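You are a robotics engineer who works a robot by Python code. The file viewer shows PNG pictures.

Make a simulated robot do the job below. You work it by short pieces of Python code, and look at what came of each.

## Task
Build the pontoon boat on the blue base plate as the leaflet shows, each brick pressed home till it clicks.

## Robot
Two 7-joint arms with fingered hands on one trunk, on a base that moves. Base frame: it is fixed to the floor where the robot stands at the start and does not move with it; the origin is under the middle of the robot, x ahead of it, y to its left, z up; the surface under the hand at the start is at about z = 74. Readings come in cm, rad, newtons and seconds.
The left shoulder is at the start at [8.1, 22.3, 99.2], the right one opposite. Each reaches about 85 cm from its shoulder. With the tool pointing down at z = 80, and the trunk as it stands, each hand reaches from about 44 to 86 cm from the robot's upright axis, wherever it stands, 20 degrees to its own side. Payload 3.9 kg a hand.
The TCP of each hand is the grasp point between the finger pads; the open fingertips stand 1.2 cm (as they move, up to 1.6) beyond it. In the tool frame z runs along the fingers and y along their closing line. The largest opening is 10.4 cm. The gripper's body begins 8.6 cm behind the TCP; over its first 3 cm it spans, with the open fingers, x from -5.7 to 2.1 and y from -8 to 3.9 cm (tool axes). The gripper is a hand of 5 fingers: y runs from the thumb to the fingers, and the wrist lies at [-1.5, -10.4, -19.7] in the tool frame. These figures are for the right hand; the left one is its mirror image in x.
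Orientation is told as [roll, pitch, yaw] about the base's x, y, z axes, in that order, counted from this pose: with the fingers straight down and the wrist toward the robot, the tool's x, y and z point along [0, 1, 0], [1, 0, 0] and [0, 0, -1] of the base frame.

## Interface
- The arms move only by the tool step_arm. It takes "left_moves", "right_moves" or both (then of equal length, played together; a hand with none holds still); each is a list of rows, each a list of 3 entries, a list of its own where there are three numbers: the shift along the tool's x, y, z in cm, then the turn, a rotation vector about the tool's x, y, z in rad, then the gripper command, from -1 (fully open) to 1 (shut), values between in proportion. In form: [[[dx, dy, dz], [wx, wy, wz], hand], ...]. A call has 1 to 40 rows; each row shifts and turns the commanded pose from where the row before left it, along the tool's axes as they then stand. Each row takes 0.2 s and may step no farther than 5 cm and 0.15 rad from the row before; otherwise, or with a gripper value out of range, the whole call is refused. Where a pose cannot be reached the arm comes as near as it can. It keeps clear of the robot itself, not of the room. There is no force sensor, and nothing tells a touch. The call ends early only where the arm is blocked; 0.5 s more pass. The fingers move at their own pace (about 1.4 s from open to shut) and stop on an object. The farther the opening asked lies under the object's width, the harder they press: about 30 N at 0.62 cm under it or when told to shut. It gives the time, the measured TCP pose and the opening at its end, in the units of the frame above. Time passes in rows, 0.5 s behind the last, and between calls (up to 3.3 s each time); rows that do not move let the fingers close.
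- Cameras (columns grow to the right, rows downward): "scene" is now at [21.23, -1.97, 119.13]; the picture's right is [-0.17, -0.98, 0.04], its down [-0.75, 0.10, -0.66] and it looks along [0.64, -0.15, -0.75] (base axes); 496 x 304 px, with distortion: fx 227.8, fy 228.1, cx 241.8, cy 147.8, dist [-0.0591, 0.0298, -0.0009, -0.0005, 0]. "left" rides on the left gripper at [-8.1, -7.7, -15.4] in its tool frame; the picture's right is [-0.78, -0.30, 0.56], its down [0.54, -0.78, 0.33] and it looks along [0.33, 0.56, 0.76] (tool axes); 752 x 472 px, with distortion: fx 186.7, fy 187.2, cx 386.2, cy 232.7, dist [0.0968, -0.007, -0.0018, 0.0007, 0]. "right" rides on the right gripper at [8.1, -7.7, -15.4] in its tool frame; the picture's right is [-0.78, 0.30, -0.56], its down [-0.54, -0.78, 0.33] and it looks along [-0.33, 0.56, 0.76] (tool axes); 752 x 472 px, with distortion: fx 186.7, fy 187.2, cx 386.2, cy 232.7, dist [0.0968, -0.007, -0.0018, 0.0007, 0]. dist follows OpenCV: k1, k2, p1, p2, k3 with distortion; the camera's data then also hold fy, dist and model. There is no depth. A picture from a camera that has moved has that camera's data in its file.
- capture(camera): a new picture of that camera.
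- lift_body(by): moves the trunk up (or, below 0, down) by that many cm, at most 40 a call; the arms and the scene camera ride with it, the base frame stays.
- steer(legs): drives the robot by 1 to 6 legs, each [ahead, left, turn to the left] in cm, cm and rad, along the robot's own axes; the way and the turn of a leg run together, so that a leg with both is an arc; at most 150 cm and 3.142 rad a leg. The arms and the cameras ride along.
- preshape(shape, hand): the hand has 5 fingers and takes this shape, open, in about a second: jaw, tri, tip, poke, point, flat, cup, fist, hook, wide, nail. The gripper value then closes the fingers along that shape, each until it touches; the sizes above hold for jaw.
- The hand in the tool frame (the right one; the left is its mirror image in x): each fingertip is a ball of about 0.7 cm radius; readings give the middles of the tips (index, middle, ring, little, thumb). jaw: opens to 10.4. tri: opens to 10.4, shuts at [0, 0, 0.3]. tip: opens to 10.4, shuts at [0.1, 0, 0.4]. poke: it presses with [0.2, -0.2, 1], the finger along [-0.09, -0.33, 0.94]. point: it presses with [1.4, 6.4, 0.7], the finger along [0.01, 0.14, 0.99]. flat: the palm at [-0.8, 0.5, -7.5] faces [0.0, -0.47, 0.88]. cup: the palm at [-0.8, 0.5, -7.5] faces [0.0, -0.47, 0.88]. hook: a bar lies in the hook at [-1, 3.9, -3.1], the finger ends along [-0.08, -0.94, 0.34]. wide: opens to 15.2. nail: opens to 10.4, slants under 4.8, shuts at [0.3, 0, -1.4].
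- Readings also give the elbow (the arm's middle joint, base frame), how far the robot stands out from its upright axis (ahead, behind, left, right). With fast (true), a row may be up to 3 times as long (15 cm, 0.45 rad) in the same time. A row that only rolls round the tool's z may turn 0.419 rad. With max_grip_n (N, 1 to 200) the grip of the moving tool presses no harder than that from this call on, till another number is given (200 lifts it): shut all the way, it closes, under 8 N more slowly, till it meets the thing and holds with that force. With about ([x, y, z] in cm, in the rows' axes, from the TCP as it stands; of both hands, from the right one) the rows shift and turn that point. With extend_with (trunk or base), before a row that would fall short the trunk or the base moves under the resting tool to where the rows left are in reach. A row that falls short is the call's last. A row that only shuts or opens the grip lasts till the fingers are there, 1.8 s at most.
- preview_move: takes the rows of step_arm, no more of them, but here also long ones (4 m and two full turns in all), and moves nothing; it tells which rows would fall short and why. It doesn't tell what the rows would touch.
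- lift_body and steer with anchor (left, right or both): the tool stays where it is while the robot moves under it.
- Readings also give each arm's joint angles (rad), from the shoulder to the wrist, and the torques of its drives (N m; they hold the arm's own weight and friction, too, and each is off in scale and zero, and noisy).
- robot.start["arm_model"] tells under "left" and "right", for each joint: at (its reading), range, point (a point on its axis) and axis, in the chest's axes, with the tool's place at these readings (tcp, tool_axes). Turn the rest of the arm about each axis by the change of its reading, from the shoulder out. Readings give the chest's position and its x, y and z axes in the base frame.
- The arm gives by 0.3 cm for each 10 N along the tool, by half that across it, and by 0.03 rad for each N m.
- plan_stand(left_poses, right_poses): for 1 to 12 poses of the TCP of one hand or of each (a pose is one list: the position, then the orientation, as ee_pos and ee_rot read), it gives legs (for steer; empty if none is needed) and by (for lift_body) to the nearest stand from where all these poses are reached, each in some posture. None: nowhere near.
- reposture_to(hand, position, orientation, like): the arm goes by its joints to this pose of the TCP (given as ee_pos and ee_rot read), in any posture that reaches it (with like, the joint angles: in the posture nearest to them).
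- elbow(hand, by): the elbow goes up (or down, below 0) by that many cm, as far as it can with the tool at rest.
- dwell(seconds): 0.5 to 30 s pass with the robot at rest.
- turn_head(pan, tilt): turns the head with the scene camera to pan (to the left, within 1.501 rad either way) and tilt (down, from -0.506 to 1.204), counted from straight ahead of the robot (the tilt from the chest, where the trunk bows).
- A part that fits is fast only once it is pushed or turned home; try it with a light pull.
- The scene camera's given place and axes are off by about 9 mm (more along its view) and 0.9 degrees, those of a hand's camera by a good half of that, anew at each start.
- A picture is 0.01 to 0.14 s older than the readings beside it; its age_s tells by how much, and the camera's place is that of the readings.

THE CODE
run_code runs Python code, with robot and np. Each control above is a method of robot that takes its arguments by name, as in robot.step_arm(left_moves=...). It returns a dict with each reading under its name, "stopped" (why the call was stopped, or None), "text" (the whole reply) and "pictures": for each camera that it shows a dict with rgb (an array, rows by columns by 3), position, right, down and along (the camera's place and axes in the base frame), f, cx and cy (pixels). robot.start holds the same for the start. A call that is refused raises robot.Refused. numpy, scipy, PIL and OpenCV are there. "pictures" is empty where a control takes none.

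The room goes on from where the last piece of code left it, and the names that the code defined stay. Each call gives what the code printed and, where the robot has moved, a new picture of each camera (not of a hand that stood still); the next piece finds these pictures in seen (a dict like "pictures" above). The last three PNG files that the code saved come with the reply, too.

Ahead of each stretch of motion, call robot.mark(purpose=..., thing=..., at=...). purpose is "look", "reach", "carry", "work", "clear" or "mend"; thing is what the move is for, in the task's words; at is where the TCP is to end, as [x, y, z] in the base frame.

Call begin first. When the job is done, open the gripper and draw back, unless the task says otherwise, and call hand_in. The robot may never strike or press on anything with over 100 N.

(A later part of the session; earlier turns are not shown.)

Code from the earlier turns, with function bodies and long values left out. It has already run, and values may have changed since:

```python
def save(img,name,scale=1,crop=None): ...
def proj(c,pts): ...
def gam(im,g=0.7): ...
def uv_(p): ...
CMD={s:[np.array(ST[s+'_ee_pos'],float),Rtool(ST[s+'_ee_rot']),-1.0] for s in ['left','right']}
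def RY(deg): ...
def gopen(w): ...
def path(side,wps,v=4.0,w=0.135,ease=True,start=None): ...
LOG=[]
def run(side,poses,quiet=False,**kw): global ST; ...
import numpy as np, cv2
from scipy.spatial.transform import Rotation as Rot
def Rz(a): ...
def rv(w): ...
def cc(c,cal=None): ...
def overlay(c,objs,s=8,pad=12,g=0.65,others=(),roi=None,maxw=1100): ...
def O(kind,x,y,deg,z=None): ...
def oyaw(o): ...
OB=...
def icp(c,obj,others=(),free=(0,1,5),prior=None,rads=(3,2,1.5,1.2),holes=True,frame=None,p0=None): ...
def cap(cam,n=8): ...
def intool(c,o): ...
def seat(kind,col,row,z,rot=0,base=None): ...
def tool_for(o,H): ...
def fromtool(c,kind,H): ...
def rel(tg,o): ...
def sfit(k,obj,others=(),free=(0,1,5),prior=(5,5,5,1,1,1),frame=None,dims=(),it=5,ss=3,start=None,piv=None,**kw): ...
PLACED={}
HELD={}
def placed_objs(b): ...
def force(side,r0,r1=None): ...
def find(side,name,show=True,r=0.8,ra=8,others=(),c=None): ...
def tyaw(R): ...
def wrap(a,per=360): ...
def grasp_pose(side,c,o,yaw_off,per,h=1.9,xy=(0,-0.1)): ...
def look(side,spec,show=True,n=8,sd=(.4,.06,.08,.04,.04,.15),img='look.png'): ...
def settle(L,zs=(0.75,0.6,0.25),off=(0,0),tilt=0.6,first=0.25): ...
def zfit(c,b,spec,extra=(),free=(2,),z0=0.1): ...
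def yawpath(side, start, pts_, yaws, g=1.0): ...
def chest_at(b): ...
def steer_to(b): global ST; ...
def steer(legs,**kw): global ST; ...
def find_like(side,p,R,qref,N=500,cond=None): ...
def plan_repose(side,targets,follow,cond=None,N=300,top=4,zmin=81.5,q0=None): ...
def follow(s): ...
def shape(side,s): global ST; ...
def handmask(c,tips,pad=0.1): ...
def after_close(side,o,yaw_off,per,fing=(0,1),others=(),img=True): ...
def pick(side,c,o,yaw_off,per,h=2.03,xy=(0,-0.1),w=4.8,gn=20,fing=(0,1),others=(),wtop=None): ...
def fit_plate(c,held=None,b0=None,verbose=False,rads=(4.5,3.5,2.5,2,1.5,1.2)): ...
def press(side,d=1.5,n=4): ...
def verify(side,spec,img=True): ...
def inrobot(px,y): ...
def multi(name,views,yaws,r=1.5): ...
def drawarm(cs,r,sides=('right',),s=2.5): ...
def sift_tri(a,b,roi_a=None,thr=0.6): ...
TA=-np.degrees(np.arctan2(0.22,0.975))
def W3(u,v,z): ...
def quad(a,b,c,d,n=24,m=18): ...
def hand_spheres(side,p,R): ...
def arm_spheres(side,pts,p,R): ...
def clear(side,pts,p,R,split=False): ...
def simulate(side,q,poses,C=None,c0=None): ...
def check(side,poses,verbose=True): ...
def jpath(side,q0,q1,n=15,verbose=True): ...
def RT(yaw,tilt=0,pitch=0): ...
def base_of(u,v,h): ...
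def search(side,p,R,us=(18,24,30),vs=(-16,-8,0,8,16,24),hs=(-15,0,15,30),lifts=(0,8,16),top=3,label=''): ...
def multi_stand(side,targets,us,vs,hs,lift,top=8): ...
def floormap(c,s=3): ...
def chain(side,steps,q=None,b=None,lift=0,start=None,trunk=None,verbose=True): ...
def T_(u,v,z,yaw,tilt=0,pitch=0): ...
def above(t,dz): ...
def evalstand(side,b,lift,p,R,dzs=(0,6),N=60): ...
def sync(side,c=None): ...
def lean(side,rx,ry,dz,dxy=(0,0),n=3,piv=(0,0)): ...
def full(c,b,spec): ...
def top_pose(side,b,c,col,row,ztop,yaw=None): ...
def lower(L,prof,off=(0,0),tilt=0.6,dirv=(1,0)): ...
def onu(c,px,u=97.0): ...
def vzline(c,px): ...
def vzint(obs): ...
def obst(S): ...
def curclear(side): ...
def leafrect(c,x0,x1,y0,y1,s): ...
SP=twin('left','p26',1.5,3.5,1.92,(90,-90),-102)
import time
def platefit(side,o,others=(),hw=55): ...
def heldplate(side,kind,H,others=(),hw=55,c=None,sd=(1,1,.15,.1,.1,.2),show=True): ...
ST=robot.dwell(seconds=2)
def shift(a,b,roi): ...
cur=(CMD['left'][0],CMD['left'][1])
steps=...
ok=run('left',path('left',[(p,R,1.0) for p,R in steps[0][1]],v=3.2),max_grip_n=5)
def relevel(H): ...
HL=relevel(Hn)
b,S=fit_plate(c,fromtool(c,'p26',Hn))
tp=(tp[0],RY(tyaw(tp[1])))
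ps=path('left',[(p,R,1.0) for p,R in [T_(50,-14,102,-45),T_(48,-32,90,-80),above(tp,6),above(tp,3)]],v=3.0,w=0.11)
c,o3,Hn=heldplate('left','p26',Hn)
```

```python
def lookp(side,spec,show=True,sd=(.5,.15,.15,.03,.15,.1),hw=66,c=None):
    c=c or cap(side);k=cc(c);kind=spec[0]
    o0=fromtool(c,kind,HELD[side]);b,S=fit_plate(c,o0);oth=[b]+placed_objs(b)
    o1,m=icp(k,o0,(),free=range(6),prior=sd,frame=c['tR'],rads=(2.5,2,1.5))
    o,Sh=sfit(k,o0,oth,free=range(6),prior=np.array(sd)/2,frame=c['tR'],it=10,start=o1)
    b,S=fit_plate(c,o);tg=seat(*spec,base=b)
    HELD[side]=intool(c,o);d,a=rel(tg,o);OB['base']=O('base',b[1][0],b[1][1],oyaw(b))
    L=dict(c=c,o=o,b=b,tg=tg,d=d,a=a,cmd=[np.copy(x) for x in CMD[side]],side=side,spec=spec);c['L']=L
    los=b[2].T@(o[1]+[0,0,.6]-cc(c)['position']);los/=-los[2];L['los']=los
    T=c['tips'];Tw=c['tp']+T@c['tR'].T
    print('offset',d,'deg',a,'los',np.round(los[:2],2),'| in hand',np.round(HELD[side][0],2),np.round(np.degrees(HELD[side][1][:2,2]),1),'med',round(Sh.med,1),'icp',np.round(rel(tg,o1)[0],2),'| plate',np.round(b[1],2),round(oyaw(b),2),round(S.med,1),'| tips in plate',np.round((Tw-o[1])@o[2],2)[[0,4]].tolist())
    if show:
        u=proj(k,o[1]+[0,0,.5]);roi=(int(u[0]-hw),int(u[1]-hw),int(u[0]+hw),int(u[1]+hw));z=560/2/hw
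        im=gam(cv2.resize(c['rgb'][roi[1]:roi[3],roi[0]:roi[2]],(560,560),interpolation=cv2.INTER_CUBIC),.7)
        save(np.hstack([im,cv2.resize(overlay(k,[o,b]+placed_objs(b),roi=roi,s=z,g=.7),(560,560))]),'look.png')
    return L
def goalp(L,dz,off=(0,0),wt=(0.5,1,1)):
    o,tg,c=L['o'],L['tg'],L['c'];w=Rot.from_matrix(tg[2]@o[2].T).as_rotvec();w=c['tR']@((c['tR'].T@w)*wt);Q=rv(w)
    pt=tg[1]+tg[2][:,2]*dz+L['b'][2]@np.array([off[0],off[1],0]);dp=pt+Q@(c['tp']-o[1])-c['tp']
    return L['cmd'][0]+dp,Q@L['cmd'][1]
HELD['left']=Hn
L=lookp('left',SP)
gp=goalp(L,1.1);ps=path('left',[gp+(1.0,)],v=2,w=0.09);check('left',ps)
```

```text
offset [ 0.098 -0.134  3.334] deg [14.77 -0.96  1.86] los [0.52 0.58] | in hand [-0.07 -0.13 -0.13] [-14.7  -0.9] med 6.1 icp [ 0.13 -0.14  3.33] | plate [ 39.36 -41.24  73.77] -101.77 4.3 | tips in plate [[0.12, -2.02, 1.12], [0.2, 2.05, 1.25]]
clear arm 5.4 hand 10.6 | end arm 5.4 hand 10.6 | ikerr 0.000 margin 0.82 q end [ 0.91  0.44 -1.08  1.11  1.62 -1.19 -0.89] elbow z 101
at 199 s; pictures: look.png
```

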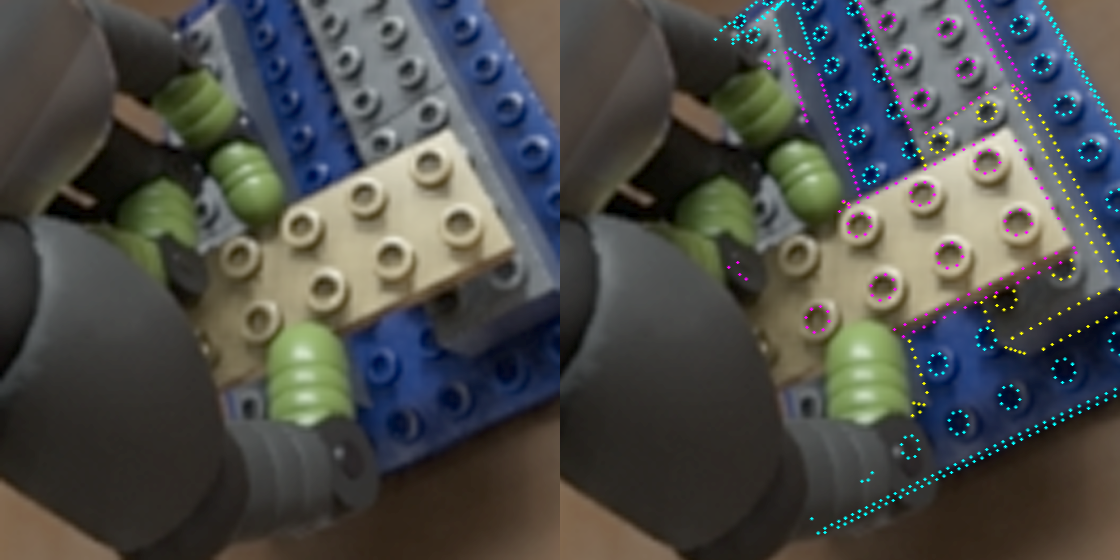

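```python
run('left',ps,max_grip_n=5)
L=lookp('left',SP)
```

```text
left t 201.2 pos [ 40.83 -35.19  77.37] rpy [ -14.67    0.29 -102.9 ] err [0.04 0.18 0.3 ] [-0.001 -0.001  0.001] w 2.44 q [0.904, 0.44, -1.065, 1.114, 1.611, -1.19, -0.892] el [31.52, -2.3, 100.94]
  plate fit rms 0.33 [ 0.064 -0.143 -0.265  0.     0.    -0.001]
  plate fit rms 0.33 [ 0.064 -0.144 -0.266  0.     0.    -0.001]
offset [-0.007  0.08   1.048] deg [ 1.09 -0.61  0.18] los [0.48 0.25] | in hand [-0.07 -0.13 -0.14] [-15.5  -1. ] med 5.9 icp [0.01 0.07 1.04] | plate [ 39.42 -41.38  73.69] -101.83 4.5 | tips in plate [[0.13, -2.02, 1.11], [0.22, 2.04, 1.24]]
at 201 s; pictures: scene, left, look.png
```

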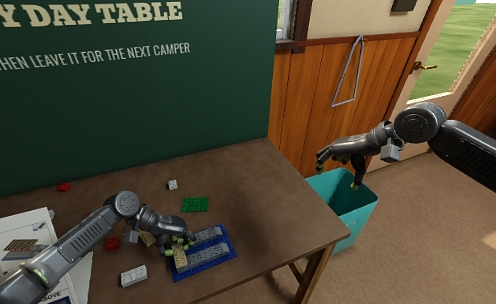

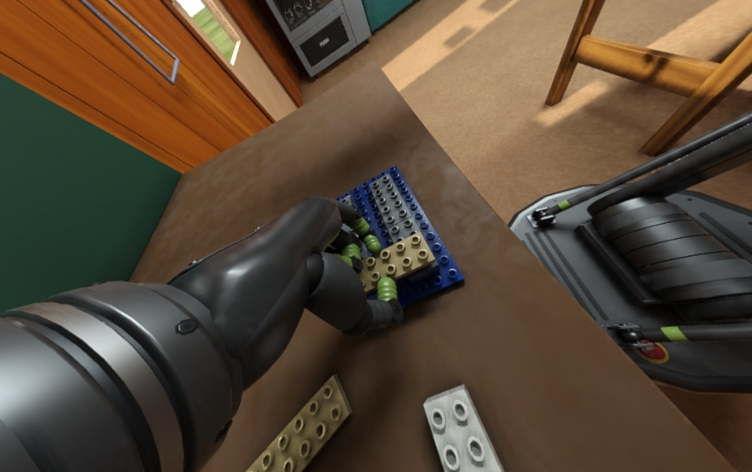

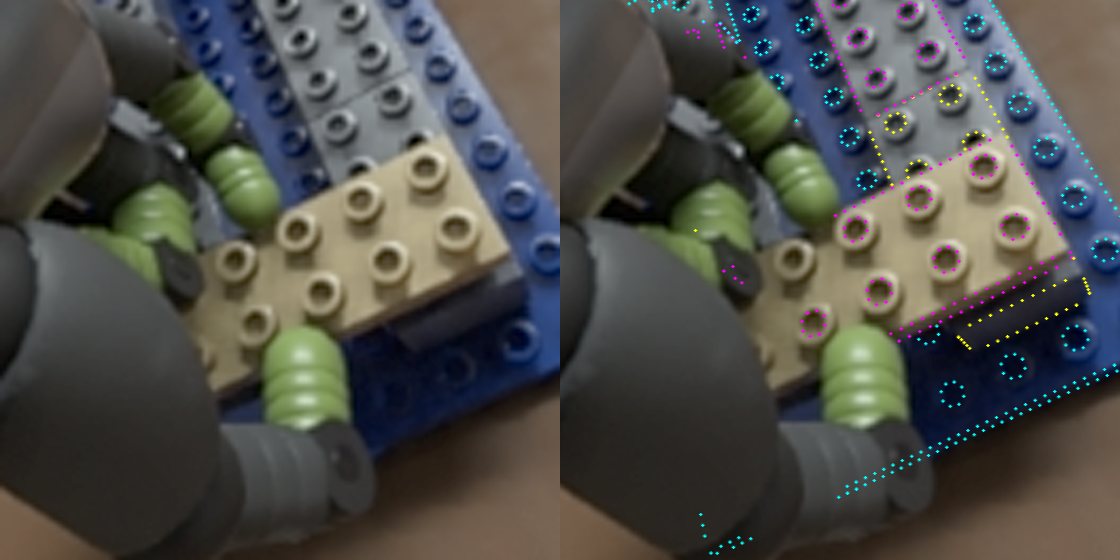

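```python
FREE=LOG[-1][3]
run('left',[goalp(L,z)+(1.0,) for z in (0.8,0.55,0.3)],max_grip_n=5)
print(force('left',FREE)[0])
L=lookp('left',SP)
```

```text
left t 201.9 pos [ 40.7  -35.28  76.68] rpy [ -15.76    0.8  -102.96] err [-0.01  0.08  0.36] [ 0.002 -0.002  0.002] w 2.43 q [0.904, 0.422, -1.068, 1.079, 1.614, -1.201, -0.904] el [31.37, -2.83, 100.93]
[ 0.5 -0.7 -2.9]
offset [0.015 0.006 0.453] deg [-0.75 -1.19  0.86] los [0.46 0.24] | in hand [-0.02 -0.19 -0.14] [-14.6  -1.9] med 6.4 icp [ 0.06 -0.01  0.44] | plate [ 39.32 -41.35  73.92] -101.87 4.3 | tips in plate [[0.05, -2.15, 1.2], [0.07, 2.05, 1.32]]
at 202 s; pictures: scene, left, look.png
```

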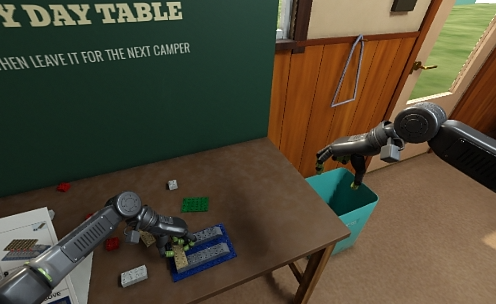

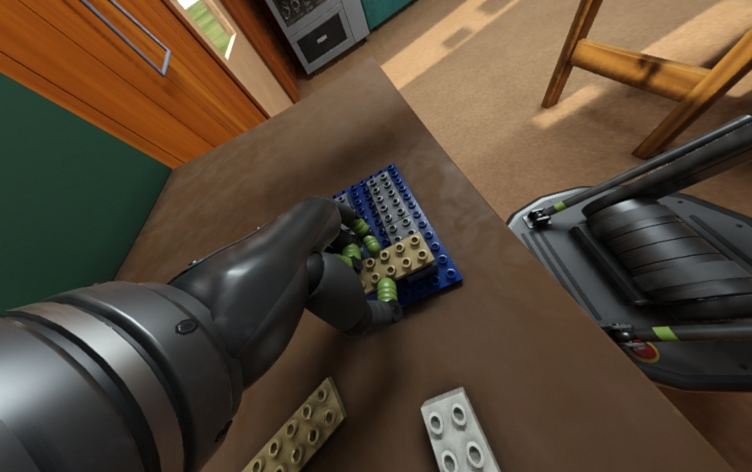

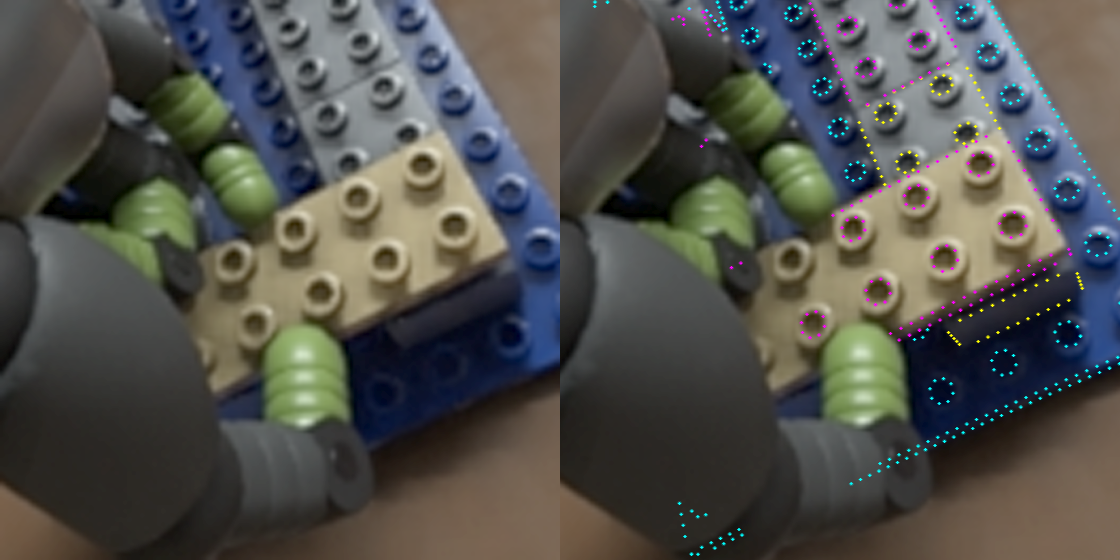

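```python
run('left',[goalp(L,z,wt=(0.3,0,0.9))+(1.0,) for z in (0.42,0.25)],max_grip_n=5)
print(force('left',FREE)[0])
L=lookp('left',SP)
print(zfit(L['c'],L['b'],SP,z0=0.4),zfit(L['c'],L['b'],SP,free=(2,3,4),z0=0.4))
```

```text
left t 202.5 pos [ 40.58 -35.35  76.57] rpy [ -15.53    0.74 -103.42] err [-0.13 -0.01  0.46] [-0.004 -0.005  0.003] w 2.47 q [0.906, 0.419, -1.068, 1.07, 1.616, -1.204, -0.916] el [31.58, -3.13, 100.97]
[-0.7  0.3 -4.8]
offset [0.053 0.015 0.382] deg [-0.51 -1.03  0.99] los [0.47 0.23] | in hand [-0.02 -0.15 -0.13] [-14.9  -1.8] med 6.5 icp [ 0.04 -0.01  0.44] | plate [ 39.3  -41.24  73.82] -101.86 4.5 | tips in plate [[0.04, -2.1, 1.21], [0.1, 2.1, 1.33]]
(array([0.546]), np.float64(7.4)) (array([ 0.447, -0.036,  0.022]), np.float64(6.6))
at 203 s; pictures: scene, look.png
```

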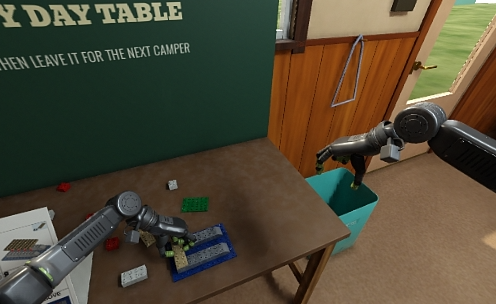

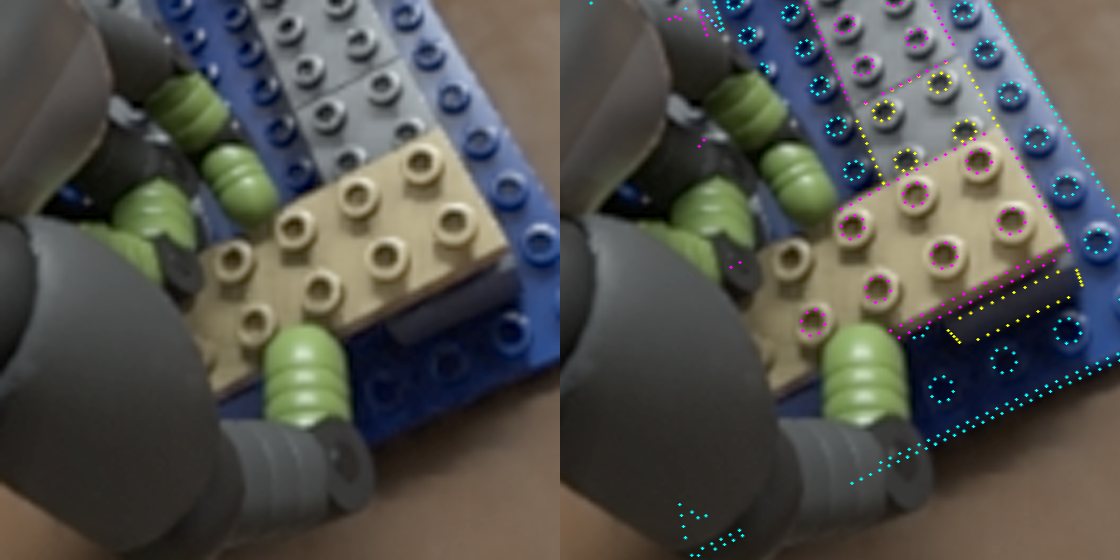

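```python
p,R,g=CMD['left'];B=L['b'][2]
Q=Rz(np.radians(-0.7))
run('left',[(p+B@[-0.06,0,0.12],Q@R,1),(p+B@[-0.12,0,0.06],Q@R,1)],max_grip_n=5)
print(force('left',FREE)[0])
L=lookp('left',SP)
print(zfit(L['c'],L['b'],SP,z0=0.4),zfit(L['c'],L['b'],SP,free=(2,3,4),z0=0.4))
```

```text
left t 203.1 pos [ 40.63 -35.12  76.51] rpy [ -15.76    0.74 -103.99] err [-0.1   0.1   0.34] [-0.003 -0.001  0.005] w 2.48 q [0.908, 0.415, -1.068, 1.061, 1.62, -1.215, -0.927] el [31.65, -2.77, 100.89]
[-0.4  0.7 -3.1]
offset [-0.001  0.003  0.299] deg [ 0.29 -1.39  0.07] los [0.47 0.22] | in hand [ 0.   -0.14 -0.16] [-15.9  -2.1] med 6.1 icp [ 0.01 -0.03  0.3 ] | plate [ 39.45 -41.44  73.89] -101.87 4.3 | tips in plate [[0.05, -2.1, 1.18], [0.14, 2.07, 1.39]]
(array([0.25]), np.float64(6.4)) (array([ 0.267, -0.   , -0.016]), np.float64(6.3))
at 203 s; pictures: scene, look.png
```

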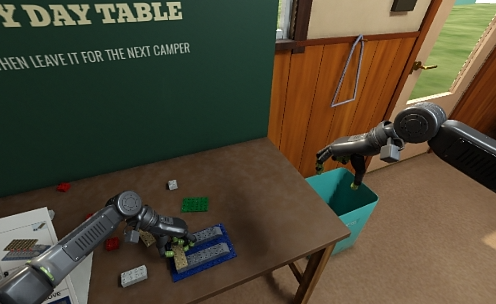

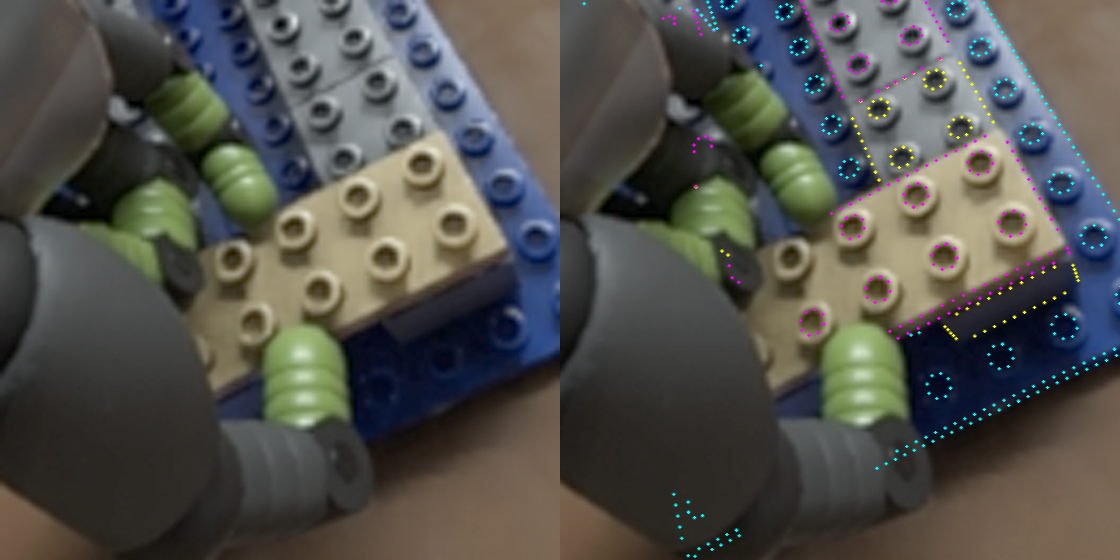

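```python
def toppose(L,ztop,dz=0,xy=(0,0),R=None,tipz=-1.4):
    """commanded pose: shut tips nested in the studs of a top that is ztop over the seat bottom"""
    c=L['c'];tg=L['tg'];R=RY(tyaw(L['cmd'][1])) if R is None else R
    pt=tg[1]+L['b'][2]@np.array([xy[0],xy[1],ztop+0.98+dz])-R@np.array([-0.15 if L['side']=='left' else 0.15,0,tipz])
    return L['cmd'][0]+pt-c['tp'],R
robot.mark(purpose='work',thing='tan 2x6 plate',at=[float(x) for x in np.round(toppose(L,0.64)[0],1)])
p,R,g=CMD['left'];Rv=RY(oyaw(L['b'])-0.5)
pt,_=toppose(L,0.64+0.3,R=Rv);pt=pt+[0,0,0.1]
print(p,pt)
ps=[(p+[0,0,0.08],R,gopen(4.2))]+path('left',[(pt+[0,0,1.0],Rv,gopen(3.9))],w=0.12,start=(p+[0,0,0.08],R,gopen(4.2)))+[(pt+[0,0,1.0],Rv,1.0)]
run('left',ps,max_grip_n=20)
print(ST['left_fingertips'],ST['left_grip_width'])
FREE=LOG[-1][3]
c=cap('left');b,S=fit_plate(c,seat(*SP));print(zfit(c,b,SP,z0=0.3));full(c,b,SP)
tg=seat(*SP,base=b);print('tips in plate',np.round((c['tp']+c['tips']@c['tR'].T-tg[1])@b[2],2)[[0,4]])
save(gam(cv2.resize(c['rgb'][190:330,310:470],(800,700),interpolation=cv2.INTER_CUBIC),.7),'look.png')
```

```text
[ 40.73157373 -35.22072642  76.17157917] [ 40.94957683 -35.12407023  76.64873124]
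left t 207.4 pos [ 40.67 -34.96  77.77] rpy [  -0.29    0.11 -102.67] err [-0.28  0.16  0.12] [ 0.003  0.004 -0.005] w 0.0 q [0.859, 0.567, -1.112, 1.414, 1.41, -0.986, -0.773] el [31.38, 2.01, 101.03]
[[-0.32, 0.39, -1.37], [0.83, -0.4, -4.81], [2.46, -0.71, -5.63], [3.66, -0.86, -6.14], [-0.2, -0.63, -1.45]] 0.0
(array([0.308]), np.float64(5.4))
  free fit [-0.01   0.011  0.313] [0.4  0.1  0.23] corner z (LN,LF,RN,RF) [0.28 0.35 0.28 0.34] cost 1.083
tips in plate [[ 0.31 -0.27  2.87]
 [-0.71 -0.13  2.95]]
at 207 s; pictures: scene, left, look.png
```

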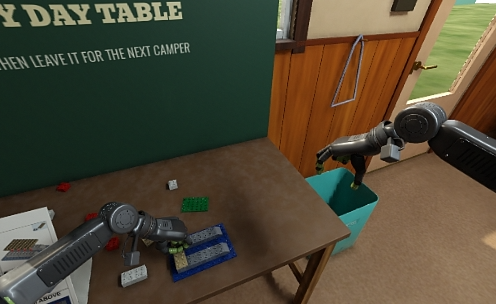

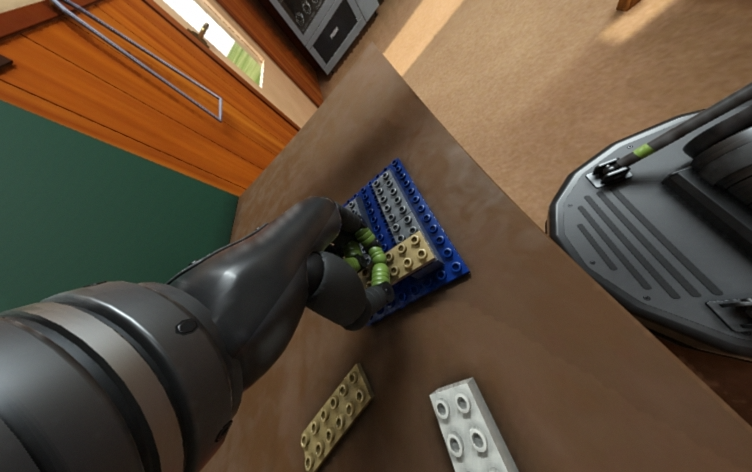

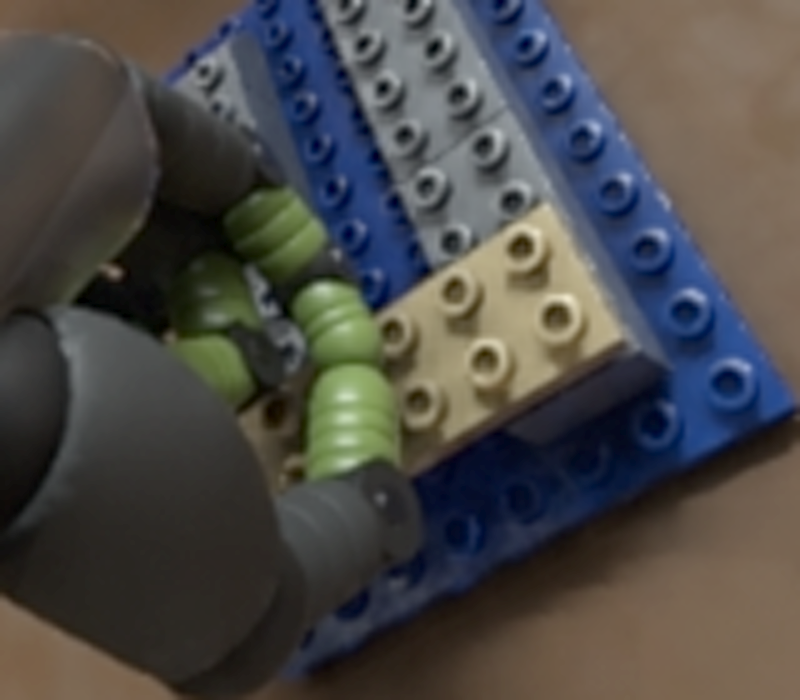

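```python
p,R,g=CMD['left'];p1=p+b[2]@[0.2,0.2,0]
run('left',[(p1-[0,0,z],R,1) for z in (0.6,1.05,1.5,1.9,2.3,2.6)],max_grip_n=20)
c,b,z=verify('left',SP);full(c,b,SP)
tg=seat(*SP,base=b);print('tips in plate',np.round((c['tp']+c['tips']@c['tR'].T-tg[1])@b[2],2)[[0,4]])
```

```text
left t 209.1 pos [ 41.11 -35.53  76.88] rpy [   0.17   -0.8  -102.56] err [ 0.01 -0.17  1.83] [-0.014  0.    -0.003] w 0.0 q [0.845, 0.539, -1.103, 1.358, 1.421, -0.963, -0.824] el [31.12, 1.19, 100.56]
F [  1.7  -5.4 -27.9] z (array([0.084]), np.float64(5.5)) z,tilt (array([0.1  , 0.009, 0.034]), np.float64(4.8)) in hand [-0.36 -0.29  0.45] tips [[-0.48, 0.17, -1.6], [0.77, -0.34, -5.85], [-0.31, -0.81, -1.71]] plate [ 39.52 -41.35  73.87] -101.83
  free fit [ 0.005 -0.003  0.063] [0.33 1.54 0.03] corner z (LN,LF,RN,RF) [ 0.08  0.13 -0.01  0.05] cost 1.016
tips in plate [[ 0.43 -0.14  2.05]
 [-0.55  0.04  2.15]]
at 209 s; pictures: scene, left, look.png
```

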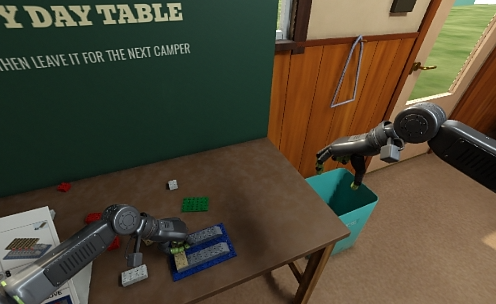

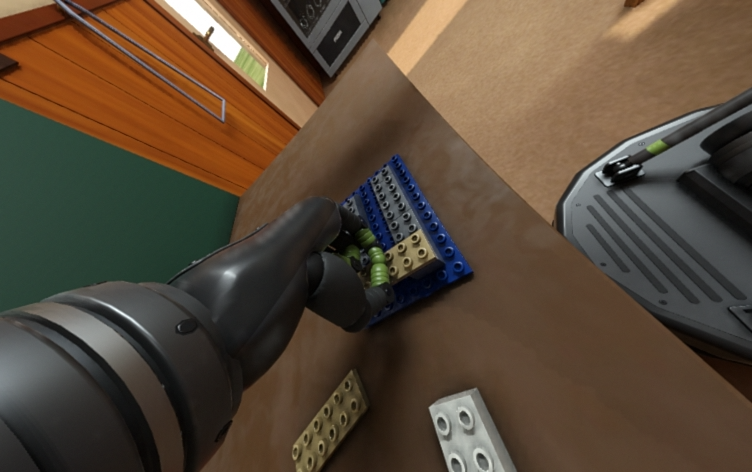

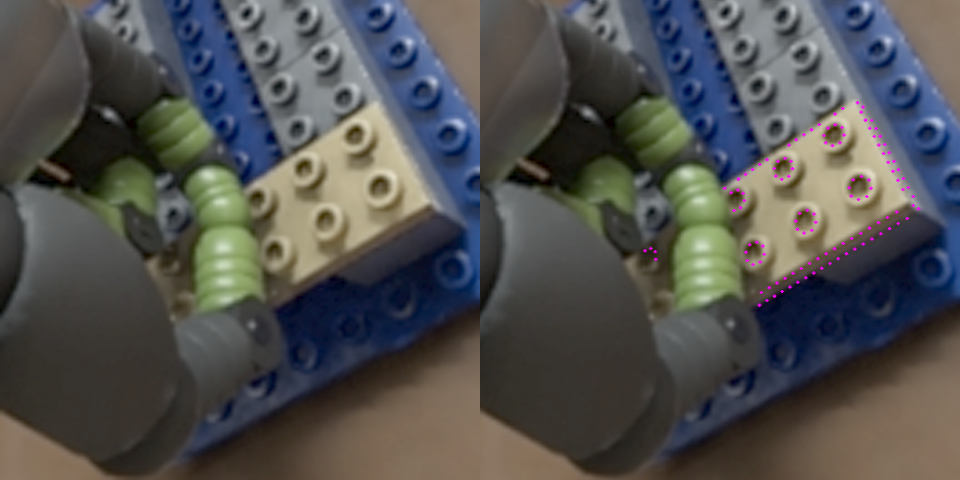

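```python
p,R,g=CMD['left']
run('left',[(p-[0,0,z]+b[2]@[-0.15,0,0],R,1) for z in (0.35,0.7)],max_grip_n=20)
c,b,z=verify('left',SP);full(c,b,SP)
tg=seat(*SP,base=b);print('tips in plate',np.round((c['tp']+c['tips']@c['tR'].T-tg[1])@b[2],2)[[0,4]])
```

```text
left t 209.8 pos [ 41.03 -35.38  76.71] rpy [   0.23   -1.32 -102.39] err [-0.11 -0.17  2.36] [-0.023  0.001 -0.   ] w 0.14 q [0.84, 0.536, -1.098, 1.346, 1.431, -0.958, -0.841] el [30.88, 1.28, 100.19]
F [  2.3  -6.8 -38.1] z (array([0.012]), np.float64(4.7)) z,tilt (array([0.032, 0.007, 0.003]), np.float64(4.6)) in hand [-0.4 -0.3  0.3] tips [[-0.48, 0.17, -1.6], [0.77, -0.34, -5.85], [-0.31, -0.81, -1.71]] plate [ 39.4  -41.29  73.88] -101.87
  free fit [ 0.002 -0.007 -0.001] [-0.05  0.2   0.01] corner z (LN,LF,RN,RF) [ 0.01  0.   -0.   -0.01] cost 1.023
tips in plate [[ 0.42 -0.09  1.91]
 [-0.56  0.09  2.  ]]
at 210 s; pictures: scene, look.png
```

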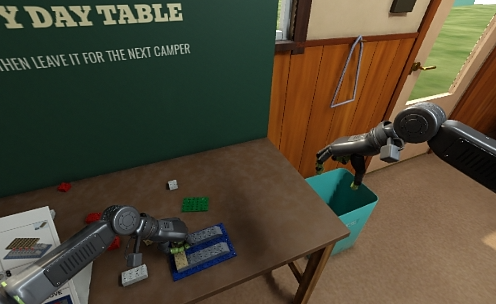

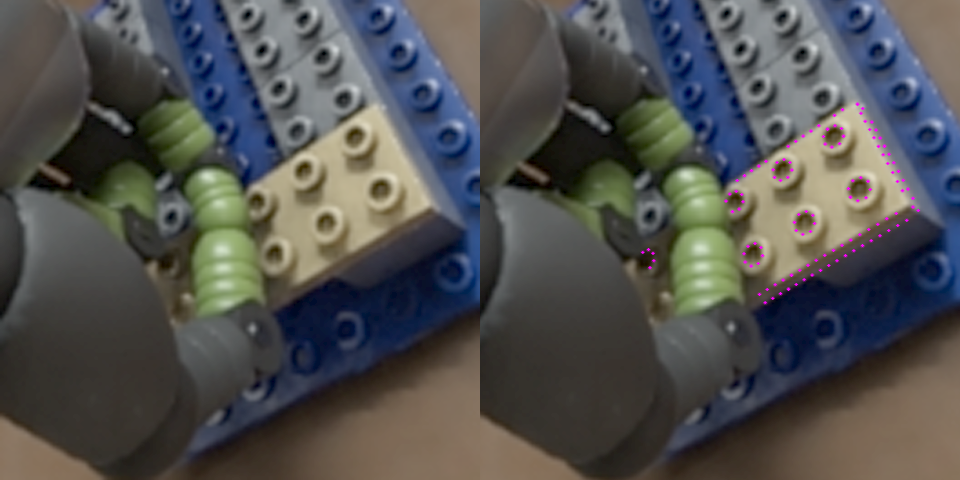

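```python
PLACED['t4']=SP;OB.pop('t4')
p,R,g=CMD['left'];o=OB['t1'];print(o[1],oyaw(o))
Rg=RY(oyaw(o)-90);ph=np.array([o[1][0],o[1][1],78.3])
ps=path('left',[(p+[0,0,3.0],R,1),(p+[1,0.5,6.2],R,0.7),(ph+[-3,-1,1.5],Rg,gopen(4.2)),(ph,Rg,gopen(4.2))],v=3.5)
check('left',ps+path('left',[(ph-[0,0,5.4],Rg,0)],start=ps[-1]))
```

```text
[ 54.90427207 -28.80305054  74.33412816] 9.041440999153435
clear arm -1.6 hand 1.8 | end arm -1.6 hand 3.4 | ikerr 0.000 margin 0.81 q end [ 0.89  0.48 -0.98  0.85  1.51 -0.88 -0.97] elbow z 101
at 210 s; pictures: none, as the robot has not moved
```

```python
SP=('p26',3.5,3.5,1.92,90)
tpl=tool_for(seat(*SP),HL);tpl=(tpl[0],RY(tyaw(tpl[1])))
tT=(np.array([o[1][0],o[1][1],73.0]),Rg)
st=(p+[0,0,7],R,0)
for uvh in [(-1,-30,-12),(-1,-32,-8),(2,-32,-12),(4,-32,-8),(4,-36,-4),(0,-36,-4),(6,-30,-16),(6,-34,-12),(3,-28,-20)]:
    w,q=chain('left',[('a',[st[:2]]),('base',uvh),('p',[above(tT,8),tT]),('pl',[above(tT,8),above(tpl,5),tpl])],verbose=False)
    print(uvh,np.round(w,2),np.round(q,2))
```

```text
(-1, -30, -12) [-1.    1.37  0.    0.86] [ 0.82  0.62 -1.1   1.43  1.42 -0.96 -0.8 ]
(-1, -32, -8) [-0.23  1.44  0.    0.72] [ 0.84  0.57 -1.11  1.37  1.45 -0.99 -0.88]
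(2, -32, -12) [-1.49  1.37  0.    0.85] [ 0.76  0.71 -1.1   1.57  1.4  -0.93 -0.74]
(4, -32, -8) [-1.63  1.37  0.    0.83] [ 0.78  0.65 -1.14  1.59  1.36 -0.95 -0.73]
(4, -36, -4) [-0.6   1.37  0.    0.87] [ 0.79  0.65 -1.12  1.55  1.43 -0.99 -0.85]
(0, -36, -4) [0.29 1.45 0.   0.63] [ 0.84  0.58 -1.1   1.37  1.49 -1.03 -0.96]
(6, -30, -16) [-2.82  1.37  0.    0.65] [ 0.69  0.8  -1.12  1.77  1.25 -0.86 -0.53]
(6, -34, -12) [-1.95  1.37  0.    0.68] [ 0.69  0.82 -1.11  1.74  1.34 -0.89 -0.67]
(3, -28, -20) [-2.78  1.37  0.    0.72] [ 0.7   0.81 -1.1   1.7   1.29 -0.85 -0.54]
at 210 s; pictures: none, as the robot has not moved
```

```python
for n,o in OB.items(): print(n,np.round(uv_(o[1]),1),round(oyaw(o)-TA,1))
def TG(name,ty,z,tilt=0,pitch=0): 
    u,v=uv_(OB[name][1]);return T_(u,v,z,ty,tilt,pitch)
def PL(col,row,z,ty):
    s=seat('b22',col,row,z,0);return (s[1].copy(),RY(oyaw(OB['base'])+90+ty))
t0=time.time()
r=multi_stand('right',[TG('t1',111.7,73.3),PL(3.5,3.5,1.92,90)],(8,14,20),(-20,-10,0),(5,20,35),0)
print(time.time()-t0)
r=multi_stand('right',[TG('t2',84.7,73.3),TG('t1',111.7,73.3),PL(3.5,3.5,1.92,90)],(22,28),(-20,-12,-4),(15,30,45),0)
```

```text
base [ 47.5 -31.6] -89.2
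gA [ 70.4 -22.9] 51.1
s1 [ 81.9 -13. ] 42.5
t1 [ 59.9 -16. ] 21.8
w1 [ 78.2 -28.4] -1.6
gB [80.6 -0.2] 49.7
r24 [72.1 -1. ] 72.9
gC [71.   8.3] 15.1
r1 [59.4 -6.3] -2.7
gr [ 65.5 -34. ] 70.3
lg [ 46.6 -12.2] -89.1
s2 [87.3 34.7] -62.1
gD [67.2 40.8] 190.5
bk [68.6 50.4] 33.2
ye [61.2 47.5] -88.2
w3 [59.3 54.8] 28.6
t2 [75.9 27.1] -5.2
t3 [81.1 37.3] 86.7
w2 [80.  15.4] -3.0
r2 [93.7 12.6] 59.5
w4 [46.9 47.6] -6.9
(8, 0, 20) score 0.78 [(np.float64(23.2), np.float64(0.89), [1.1, 0.9, -1.7, 1.1, -0.9, 1.0, 1.3]), (np.float64(34.3), np.float64(0.78), [-0.3, 1.5, -0.4, 1.7, -0.9, 0.7, 1.5])]
(8, 0, 5) score 0.74 [(np.float64(23.2), np.float64(0.74), [1.2, 0.5, -1.7, 0.8, -0.9, 1.2, 1.3]), (np.float64(34.3), np.float64(0.94), [0.6, 1.1, -1.0, 1.6, -1.3, 1.0, 1.7])]
(14, 0, 5) score 0.73 [(np.float64(23.2), np.float64(0.95), [1.1, 0.7, -1.6, 1.2, -1.1, 1.1, 1.5]), (np.float64(34.3), np.float64(0.73), [0.3, 1.2, -0.8, 1.8, 1.8, -1.0, -1.4])]
(8, -10, 5) score 0.71 [(np.float64(23.2), np.float64(0.71), [1.1, 0.3, -1.5, 0.7, -1.1, 1.2, 1.5]), (np.float64(34.3), np.float64(0.82), [0.5, 0.9, -0.8, 1.7, -1.6, 1.1, 2.0])]
(8, 0, 35) score 0.69 [(np.float64(23.2), np.float64(1.01), [0.3, 1.2, -0.8, 1.4, -1.1, 1.0, 1.4]), (np.float64(34.3), np.float64(0.69), [-0.4, 1.9, -0.9, 1.8, 0.5, 0.6, 0.3])]
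(8, -10, 20) score 0.64 [(np.float64(23.2), np.float64(1.03), [1.1, 0.8, -1.5, 1.1, -1.1, 1.0, 1.6]), (np.float64(34.3), np.float64(0.64), [0.2, 1.3, -0.8, 1.9, -1.4, 0.7, 2.0])]
(14, -10, 5) score 0.61 [(np.float64(23.2), np.float64(0.91), [1.0, 0.5, -1.5, 1.2, -1.3, 1.1, 1.7]), (np.float64(34.3), np.float64(0.61), [0.4, 1.0, -0.8, 1.9, -1.6, 1.0, 2.1])]
(8, -20, 20) score 0.60 [(np.float64(23.2), np.float64(0.93), [1.0, 0.5, -1.4, 1.0, -1.2, 1.0, 1.7]), (np.float64(34.3), np.float64(0.6), [0.1, 0.9, -0.5, 1.9, -1.9, 1.1, 2.3])]
0.984501838684082
(22, -4, 45) score 0.33 [(np.float64(9.8), np.float64(0.71), [1.2, 0.5, -1.9, 1.0, 1.8, -0.4, -0.4]), (np.float64(23.2), np.float64(0.53), [-0.3, 1.6, -0.7, 2.0, -0.5, 0.3, 1.1]), (np.float64(25.1), np.float64(0.33), [-0.3, 1.8, -1.5, 2.2, 1.4, 0.7, -0.8])]
(28, -4, 45) score 0.28 [(np.float64(11.9), np.float64(0.93), [1.1, 0.5, -1.6, 1.2, 1.2, -0.5, 0.1]), (np.float64(22.3), np.float64(0.38), [0.0, 1.6, -1.2, 2.1, -0.6, 0.1, 1.2]), (np.float64(22.3), np.float64(0.28), [-0.6, 1.6, -1.4, 2.2, -1.6, -0.8, 2.0])]
(28, -4, 30) score 0.23 [(np.float64(8.6), np.float64(0.53), [1.1, 0.1, -1.4, 0.8, 1.3, -0.6, -0.3]), (np.float64(23.2), np.float64(0.47), [-0.1, 1.3, -0.7, 2.0, -1.6, 0.6, 2.0]), (np.float64(26.6), np.float64(0.23), [0.0, 1.7, -1.6, 2.3, -1.7, -0.3, 2.1])]
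(22, -12, 45) score 0.17 [(np.float64(2.8), np.float64(0.21), [1.2, 0.1, -1.6, 0.2, 2.0, -0.6, -0.8]), (np.float64(23.2), np.float64(0.51), [-0.4, 1.3, -0.4, 2.0, -1.6, 0.6, 2.1]), (np.float64(28.7), np.float64(0.17), [-0.5, 1.7, -1.2, 2.3, -1.3, -0.6, 1.9])]
(28, -12, 45) score 0.11 [(np.float64(11.6), np.float64(0.65), [1.1, 0.2, -1.5, 0.8, 1.4, -0.5, -0.2]), (np.float64(23.2), np.float64(0.36), [-0.0, 1.4, -1.0, 2.2, -2.0, 0.3, 2.6]), (np.float64(24.3), np.float64(0.11), [-0.6, 1.6, -1.2, 2.4, 1.9, 0.7, -1.5])]
(22, -4, 30) score 0.11 [(np.float64(1.6), np.float64(0.15), [1.2, -0.1, -2.4, 0.2, -0.2, 0.6, 2.0]), (np.float64(23.2), np.float64(0.64), [0.2, 1.3, -0.9, 1.9, -1.4, 0.7, 1.8]), (np.float64(29.8), np.float64(0.31), [-0.8, 1.9, -0.8, 2.2, -1.8, -0.4, 2.4])]
at 210 s; pictures: none, as the robot has not moved
```

```python
def relpose(t,uvh_from,uvh_to):
    a,b_=base_of(*uvh_from),base_of(*uvh_to);Q=Rz(np.radians(b_[2]-a[2]));return (np.r_[b_[:2],0]+Q@(t[0]-np.r_[a[:2],0]),Q@t[1])
p,R,g=CMD['left'];PLS=(-1.6,-23.9,-12.3)
out=[('up',[(p+[0,0,7],R),T_(48,-26,96,-65),T_(52,-10,107,-45)])]
def trip(tT,stands,yaw_mid,top=6,via=None):
    res=[];u,v=uv_(tT[0])
    for s in stands:
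        mid=(W3(max(u-6,64),v-3,106),RY(TA+yaw_mid))
        st=out+[('base',s),('in',[mid,above(tT,14),above(tT,5),tT])]
        w,q=chain('left',st,verbose=False,start=(p,R,0))
        w2,q2=chain('left',[('x',[above(tT,0.1)])],q=q,b=base_of(*s),start=tT+(0,),verbose=False)
        if w[2]<0.02: res.append((min(w[0]/10,w[3]),s,np.round(w,2),np.round(q,2),round(w2[0],1)))
    res.sort(key=lambda r:-r[0])
    for r_ in res[:top]: print(r_[1:])
t0=time.time()
import itertools
print('t2');trip(TG('t2',-95.2,73.3),itertools.product((18,23,28),(-10,-3,4),(-15,-30,-45)),-75)
print('t3');trip(TG('t3',-3.3,73.3),itertools.product((18,23,28),(-4,4,12),(0,-15,-30)),-15)
print(time.time()-t0)
```

```text
t2
((23, 4, -30), array([5.32, 9.86, 0.  , 0.41]), array([ 0.7 ,  1.34, -1.37,  1.32,  2.41, -0.8 , -1.76]), np.float64(5.4))
((28, 4, -30), array([7.03, 9.  , 0.  , 0.25]), array([ 0.84,  1.44, -1.63,  1.53,  2.5 , -0.64, -1.81]), np.float64(9.0))
((23, -3, -30), array([5.76, 9.91, 0.  , 0.21]), array([ 0.82,  1.39, -1.6 ,  1.18,  2.65, -0.9 , -2.02]), np.float64(5.8))
((18, -3, -30), array([1.84, 9.9 , 0.  , 0.39]), array([ 0.7 ,  1.24, -1.28,  0.9 ,  2.47, -1.1 , -1.96]), np.float64(1.9))
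((18, -10, -30), array([1.41, 9.88, 0.  , 0.24]), array([ 0.74,  1.19, -1.41,  0.59,  2.62, -1.28, -2.18]), np.float64(1.5))
((28, -3, -30), array([7.25, 8.8 , 0.  , 0.13]), array([ 1.03,  1.5 , -1.92,  1.4 ,  2.73, -0.76, -2.09]), np.float64(8.7))
t3
((18, 12, -30), array([ 3.66, 10.29,  0.  ,  0.44]), array([ 0.59,  1.3 , -1.21,  1.51,  0.55, -0.57,  1.29]), np.float64(3.7))
((23, 4, -30), array([ 4.36, 10.29,  0.  ,  0.36]), array([ 0.8 ,  1.51, -1.66,  1.59,  0.26, -0.37,  1.69]), np.float64(4.4))
((23, -4, -30), array([ 3.7 , 10.29,  0.  ,  0.34]), array([ 1.11,  1.56, -2.06,  1.42,  0.01, -0.14,  1.95]), np.float64(3.7))
((28, 12, 0), array([ 2.99, 10.29,  0.  ,  0.47]), array([ 0.73,  0.76, -1.12,  1.49,  0.52, -0.84,  0.83]), np.float64(3.3))
((23, 12, -15), array([ 2.84, 10.29,  0.  ,  0.45]), array([ 0.63,  1.02, -1.06,  1.51,  0.54, -0.75,  0.99]), np.float64(3.6))
((23, 12, -30), array([ 2.73, 10.29,  0.  ,  0.28]), array([ 0.63,  1.4 , -1.38,  1.7 ,  0.34, -0.61,  1.58]), np.float64(5.8))
2.6699540615081787
at 210 s; pictures: none, as the robot has not moved
```

```python
robot.mark(purpose='clear',thing='tan 2x6 plate',at=[float(x) for x in np.round(p+[0,0,7],1)])
g42=gopen(4.2)
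ps=path('left',[(p+[0,0,3.2],R,1),(p+[0,0,7],R,0.8),T_(48,-26,96,-65)+(g42,),T_(52,-10,107,-45)+(g42,)])
check('left',ps);ok=run('left',ps,max_grip_n=5)
tT=TG('t2',-95.2,73.3)
robot.mark(purpose='reach',thing='tan 2x6 plate',at=[float(x) for x in np.round(tT[0],1)])
steer([steer_to(base_of(23,4,-30))]);sync('left')
u,v=uv_(tT[0]);mid=(W3(u-6,v-3,106),RY(TA-75))
ps=path('left',[mid+(g42,),above(tT,16)+(g42,)])
o_=check('left',ps+path('left',[tT+(0,)],start=ps[-1]))
if o_[:,:2].min()>3: run('left',ps)
print(curclear('left'))
check('left',path('left',[tT+(0,)]))
```

```text
clear arm 7.3 hand 10.3 | end arm 22.1 hand 10.3 | ikerr 0.000 margin 0.62 q end [ 1.22  0.99 -0.84  1.84  1.36 -1.39  0.17] elbow z 114
left t 213.5 pos [ 48.51 -21.18 107.15] rpy [  0.06  -0.29 -57.87] err [-0.04  0.03  0.15] [-0.004 -0.004 -0.003] w 4.11 q [1.204, 1.005, -0.824, 1.862, 1.363, -1.379, 0.173] el [32.58, 13.6, 113.62]
steer stopped: None base [24.41 -0.71] -42.7 uv [24.   4.7]
left t 216.4 pos [ 77.04 -15.71 107.23] rpy [ -0.17  -0.23 -75.63] err [-0.61  0.23  0.23] [-0.005  0.002 -0.003] w 4.11 q [1.204, 1.005, -0.824, 1.864, 1.363, -1.381, 0.175] el [72.01, 21.8, 113.37]
right t 216.4 pos [ 35.   -57.9  101.64] rpy [-0.17 -0.06 -4.87] err [-0.33  0.17  1.33] [ 0.002  0.    -0.004] w 7.51 q [1.07, 1.279, -0.883, 1.791, 1.604, -1.143, -0.232] el [-3.21, -47.65, 115.15]
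clear arm 6.1 hand 9.8 | end arm 6.1 hand 10.0 | ikerr 0.000 margin 0.37 q end [ 0.71  1.35 -1.39  1.37  2.41 -0.77 -1.75] elbow z 113
left t 220.2 pos [79.97  9.75 89.68] rpy [-6.0000e-02  6.0000e-02 -1.0789e+02] err [-0.02  0.01  0.38] [0.001 0.001 0.   ] w 4.11 q [0.937, 1.611, -1.278, 1.66, 2.251, -0.991, -1.408] el [63.64, 38.18, 120.01]
now clear arm 13.0 hand 11.0
10.968330598276665
clear arm 6.2 hand 9.8 | end arm 6.2 hand 10.0 | ikerr 0.000 margin 0.43 q end [ 0.73  1.35 -1.43  1.35  2.43 -0.77 -1.77] elbow z 113
at 220 s; pictures: scene, right, left
```

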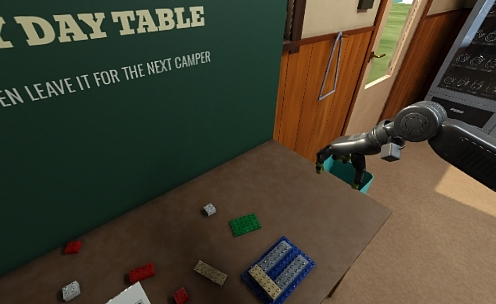

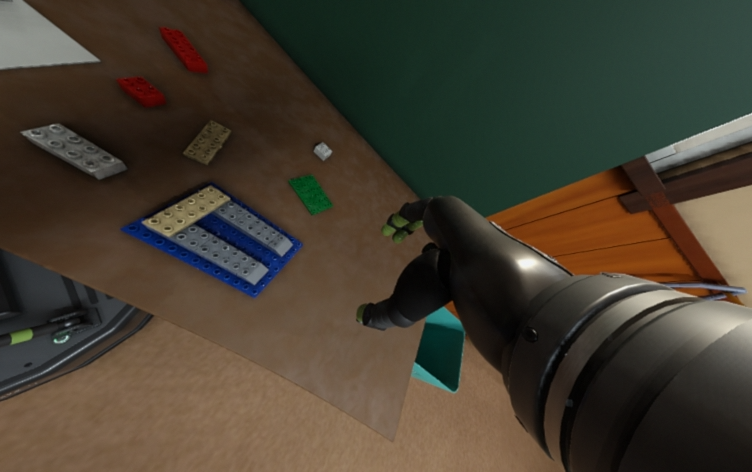

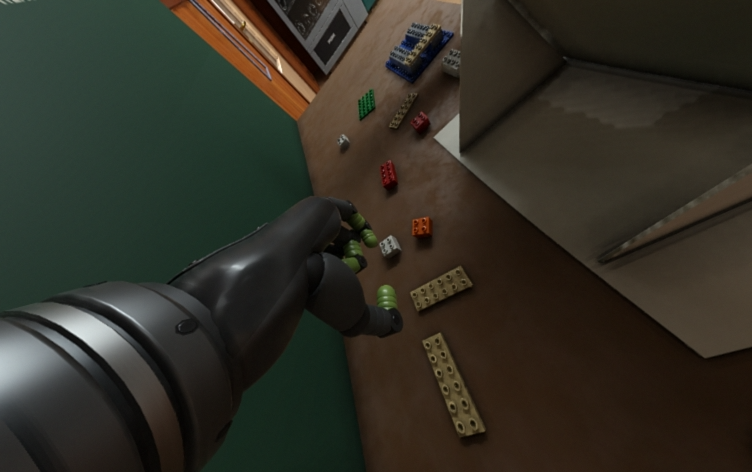

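```python
c,o=find('left','t2',r=1.2,show=False)
XYP=(0.05,-0.05)
pg,Rg=grasp_pose('left',c,o,-90,180,h=3.2,xy=XYP)
run('left',path('left',[(pg,Rg,g42)]))
curclear('left');FREE=LOG[-1][3]
c,o=find('left','t2',r=0.6);print(np.round(intool(c,o)[0],2),c['tp'],c['tips'][[0,4]])
```

```text
t2 [80.28  9.88 73.96] -17.9 med 3.0 rms 0.39
left t 221.6 pos [80.22 10.08 77.08] rpy [  -0.17    0.   -107.89] err [0.02 0.1  0.3 ] [ 0.001  0.003 -0.002] w 4.11 q [0.773, 1.431, -1.386, 1.45, 2.374, -0.812, -1.677] el [66.03, 34.8, 114.47]
now clear arm 7.5 hand 11.2
t2 [80.37 10.12 73.94] -17.8 med 3.0 rms 0.31
[ 0.12 -0.01  3.12] [80.24709623 10.13843551 77.05808724] [[-0.07  2.87 -1.31]
 [-0.07 -2.82 -1.47]]
at 222 s; pictures: scene, left, find.png
```

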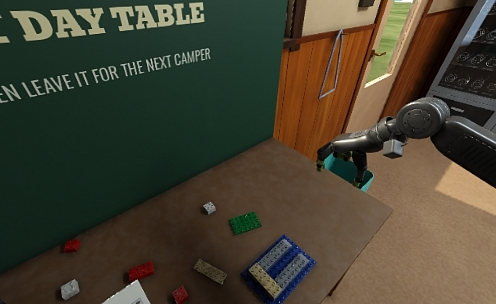

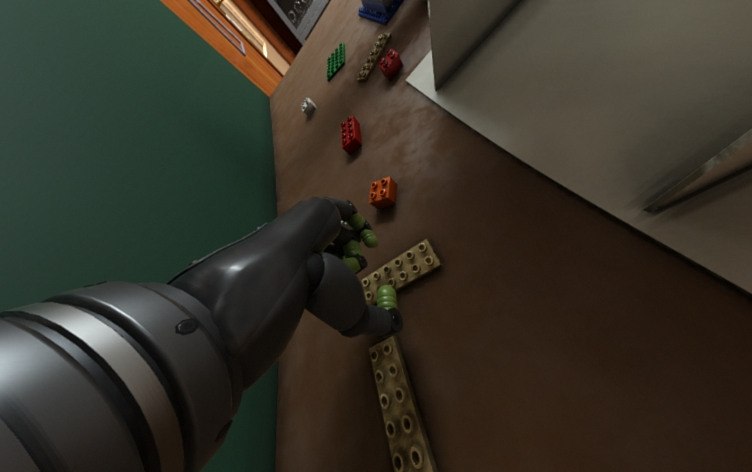

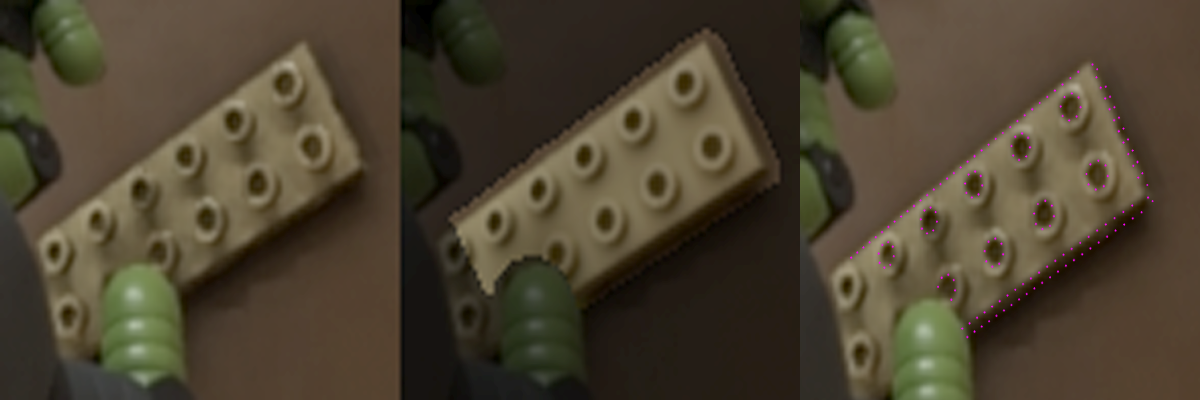

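```python
def downp(side,c,o,name,yaw_off,h=-0.8,xy=None):
    xy=xy or XYP
    pg,Rg=grasp_pose(side,c,o,yaw_off,180,h=h,xy=xy);g=CMD[side][2]
    run(side,[(pg+[0,0,z],Rg,g) for z in (2.6,1.4,0.5,0)],max_grip_n=5)
    F=force(side,FREE)[0];print(np.array(ST[side+'_fingertips'])[[0,4]].tolist(),ST[side+'_grip_width'],F)
    c,o=find(side,name,r=0.3,show=False);print(np.round(intool(c,o)[0],2),c['tp'])
    return c,o,F
c,o,F=downp('left',c,o,'t2',-90)
```

```text
left t 222.7 pos [80.19  9.95 73.32] rpy [   0.     -0.17 -107.43] err [-0.07  0.03  0.46] [-0.003  0.001  0.002] w 4.11 q [0.71, 1.353, -1.382, 1.354, 2.423, -0.778, -1.759] el [66.34, 33.39, 112.32]
[[-0.2, 2.68, -1.4], [-0.07, -2.82, -1.47]] 4.11 [-0.6  0.3 -3. ]
t2 [80.26 10.01 73.94] -17.9 med 3.1 rms 0.25
[ 0.03 -0.08 -0.57] [80.20933319  9.93749741 73.37729449]
at 223 s; pictures: scene, left
```

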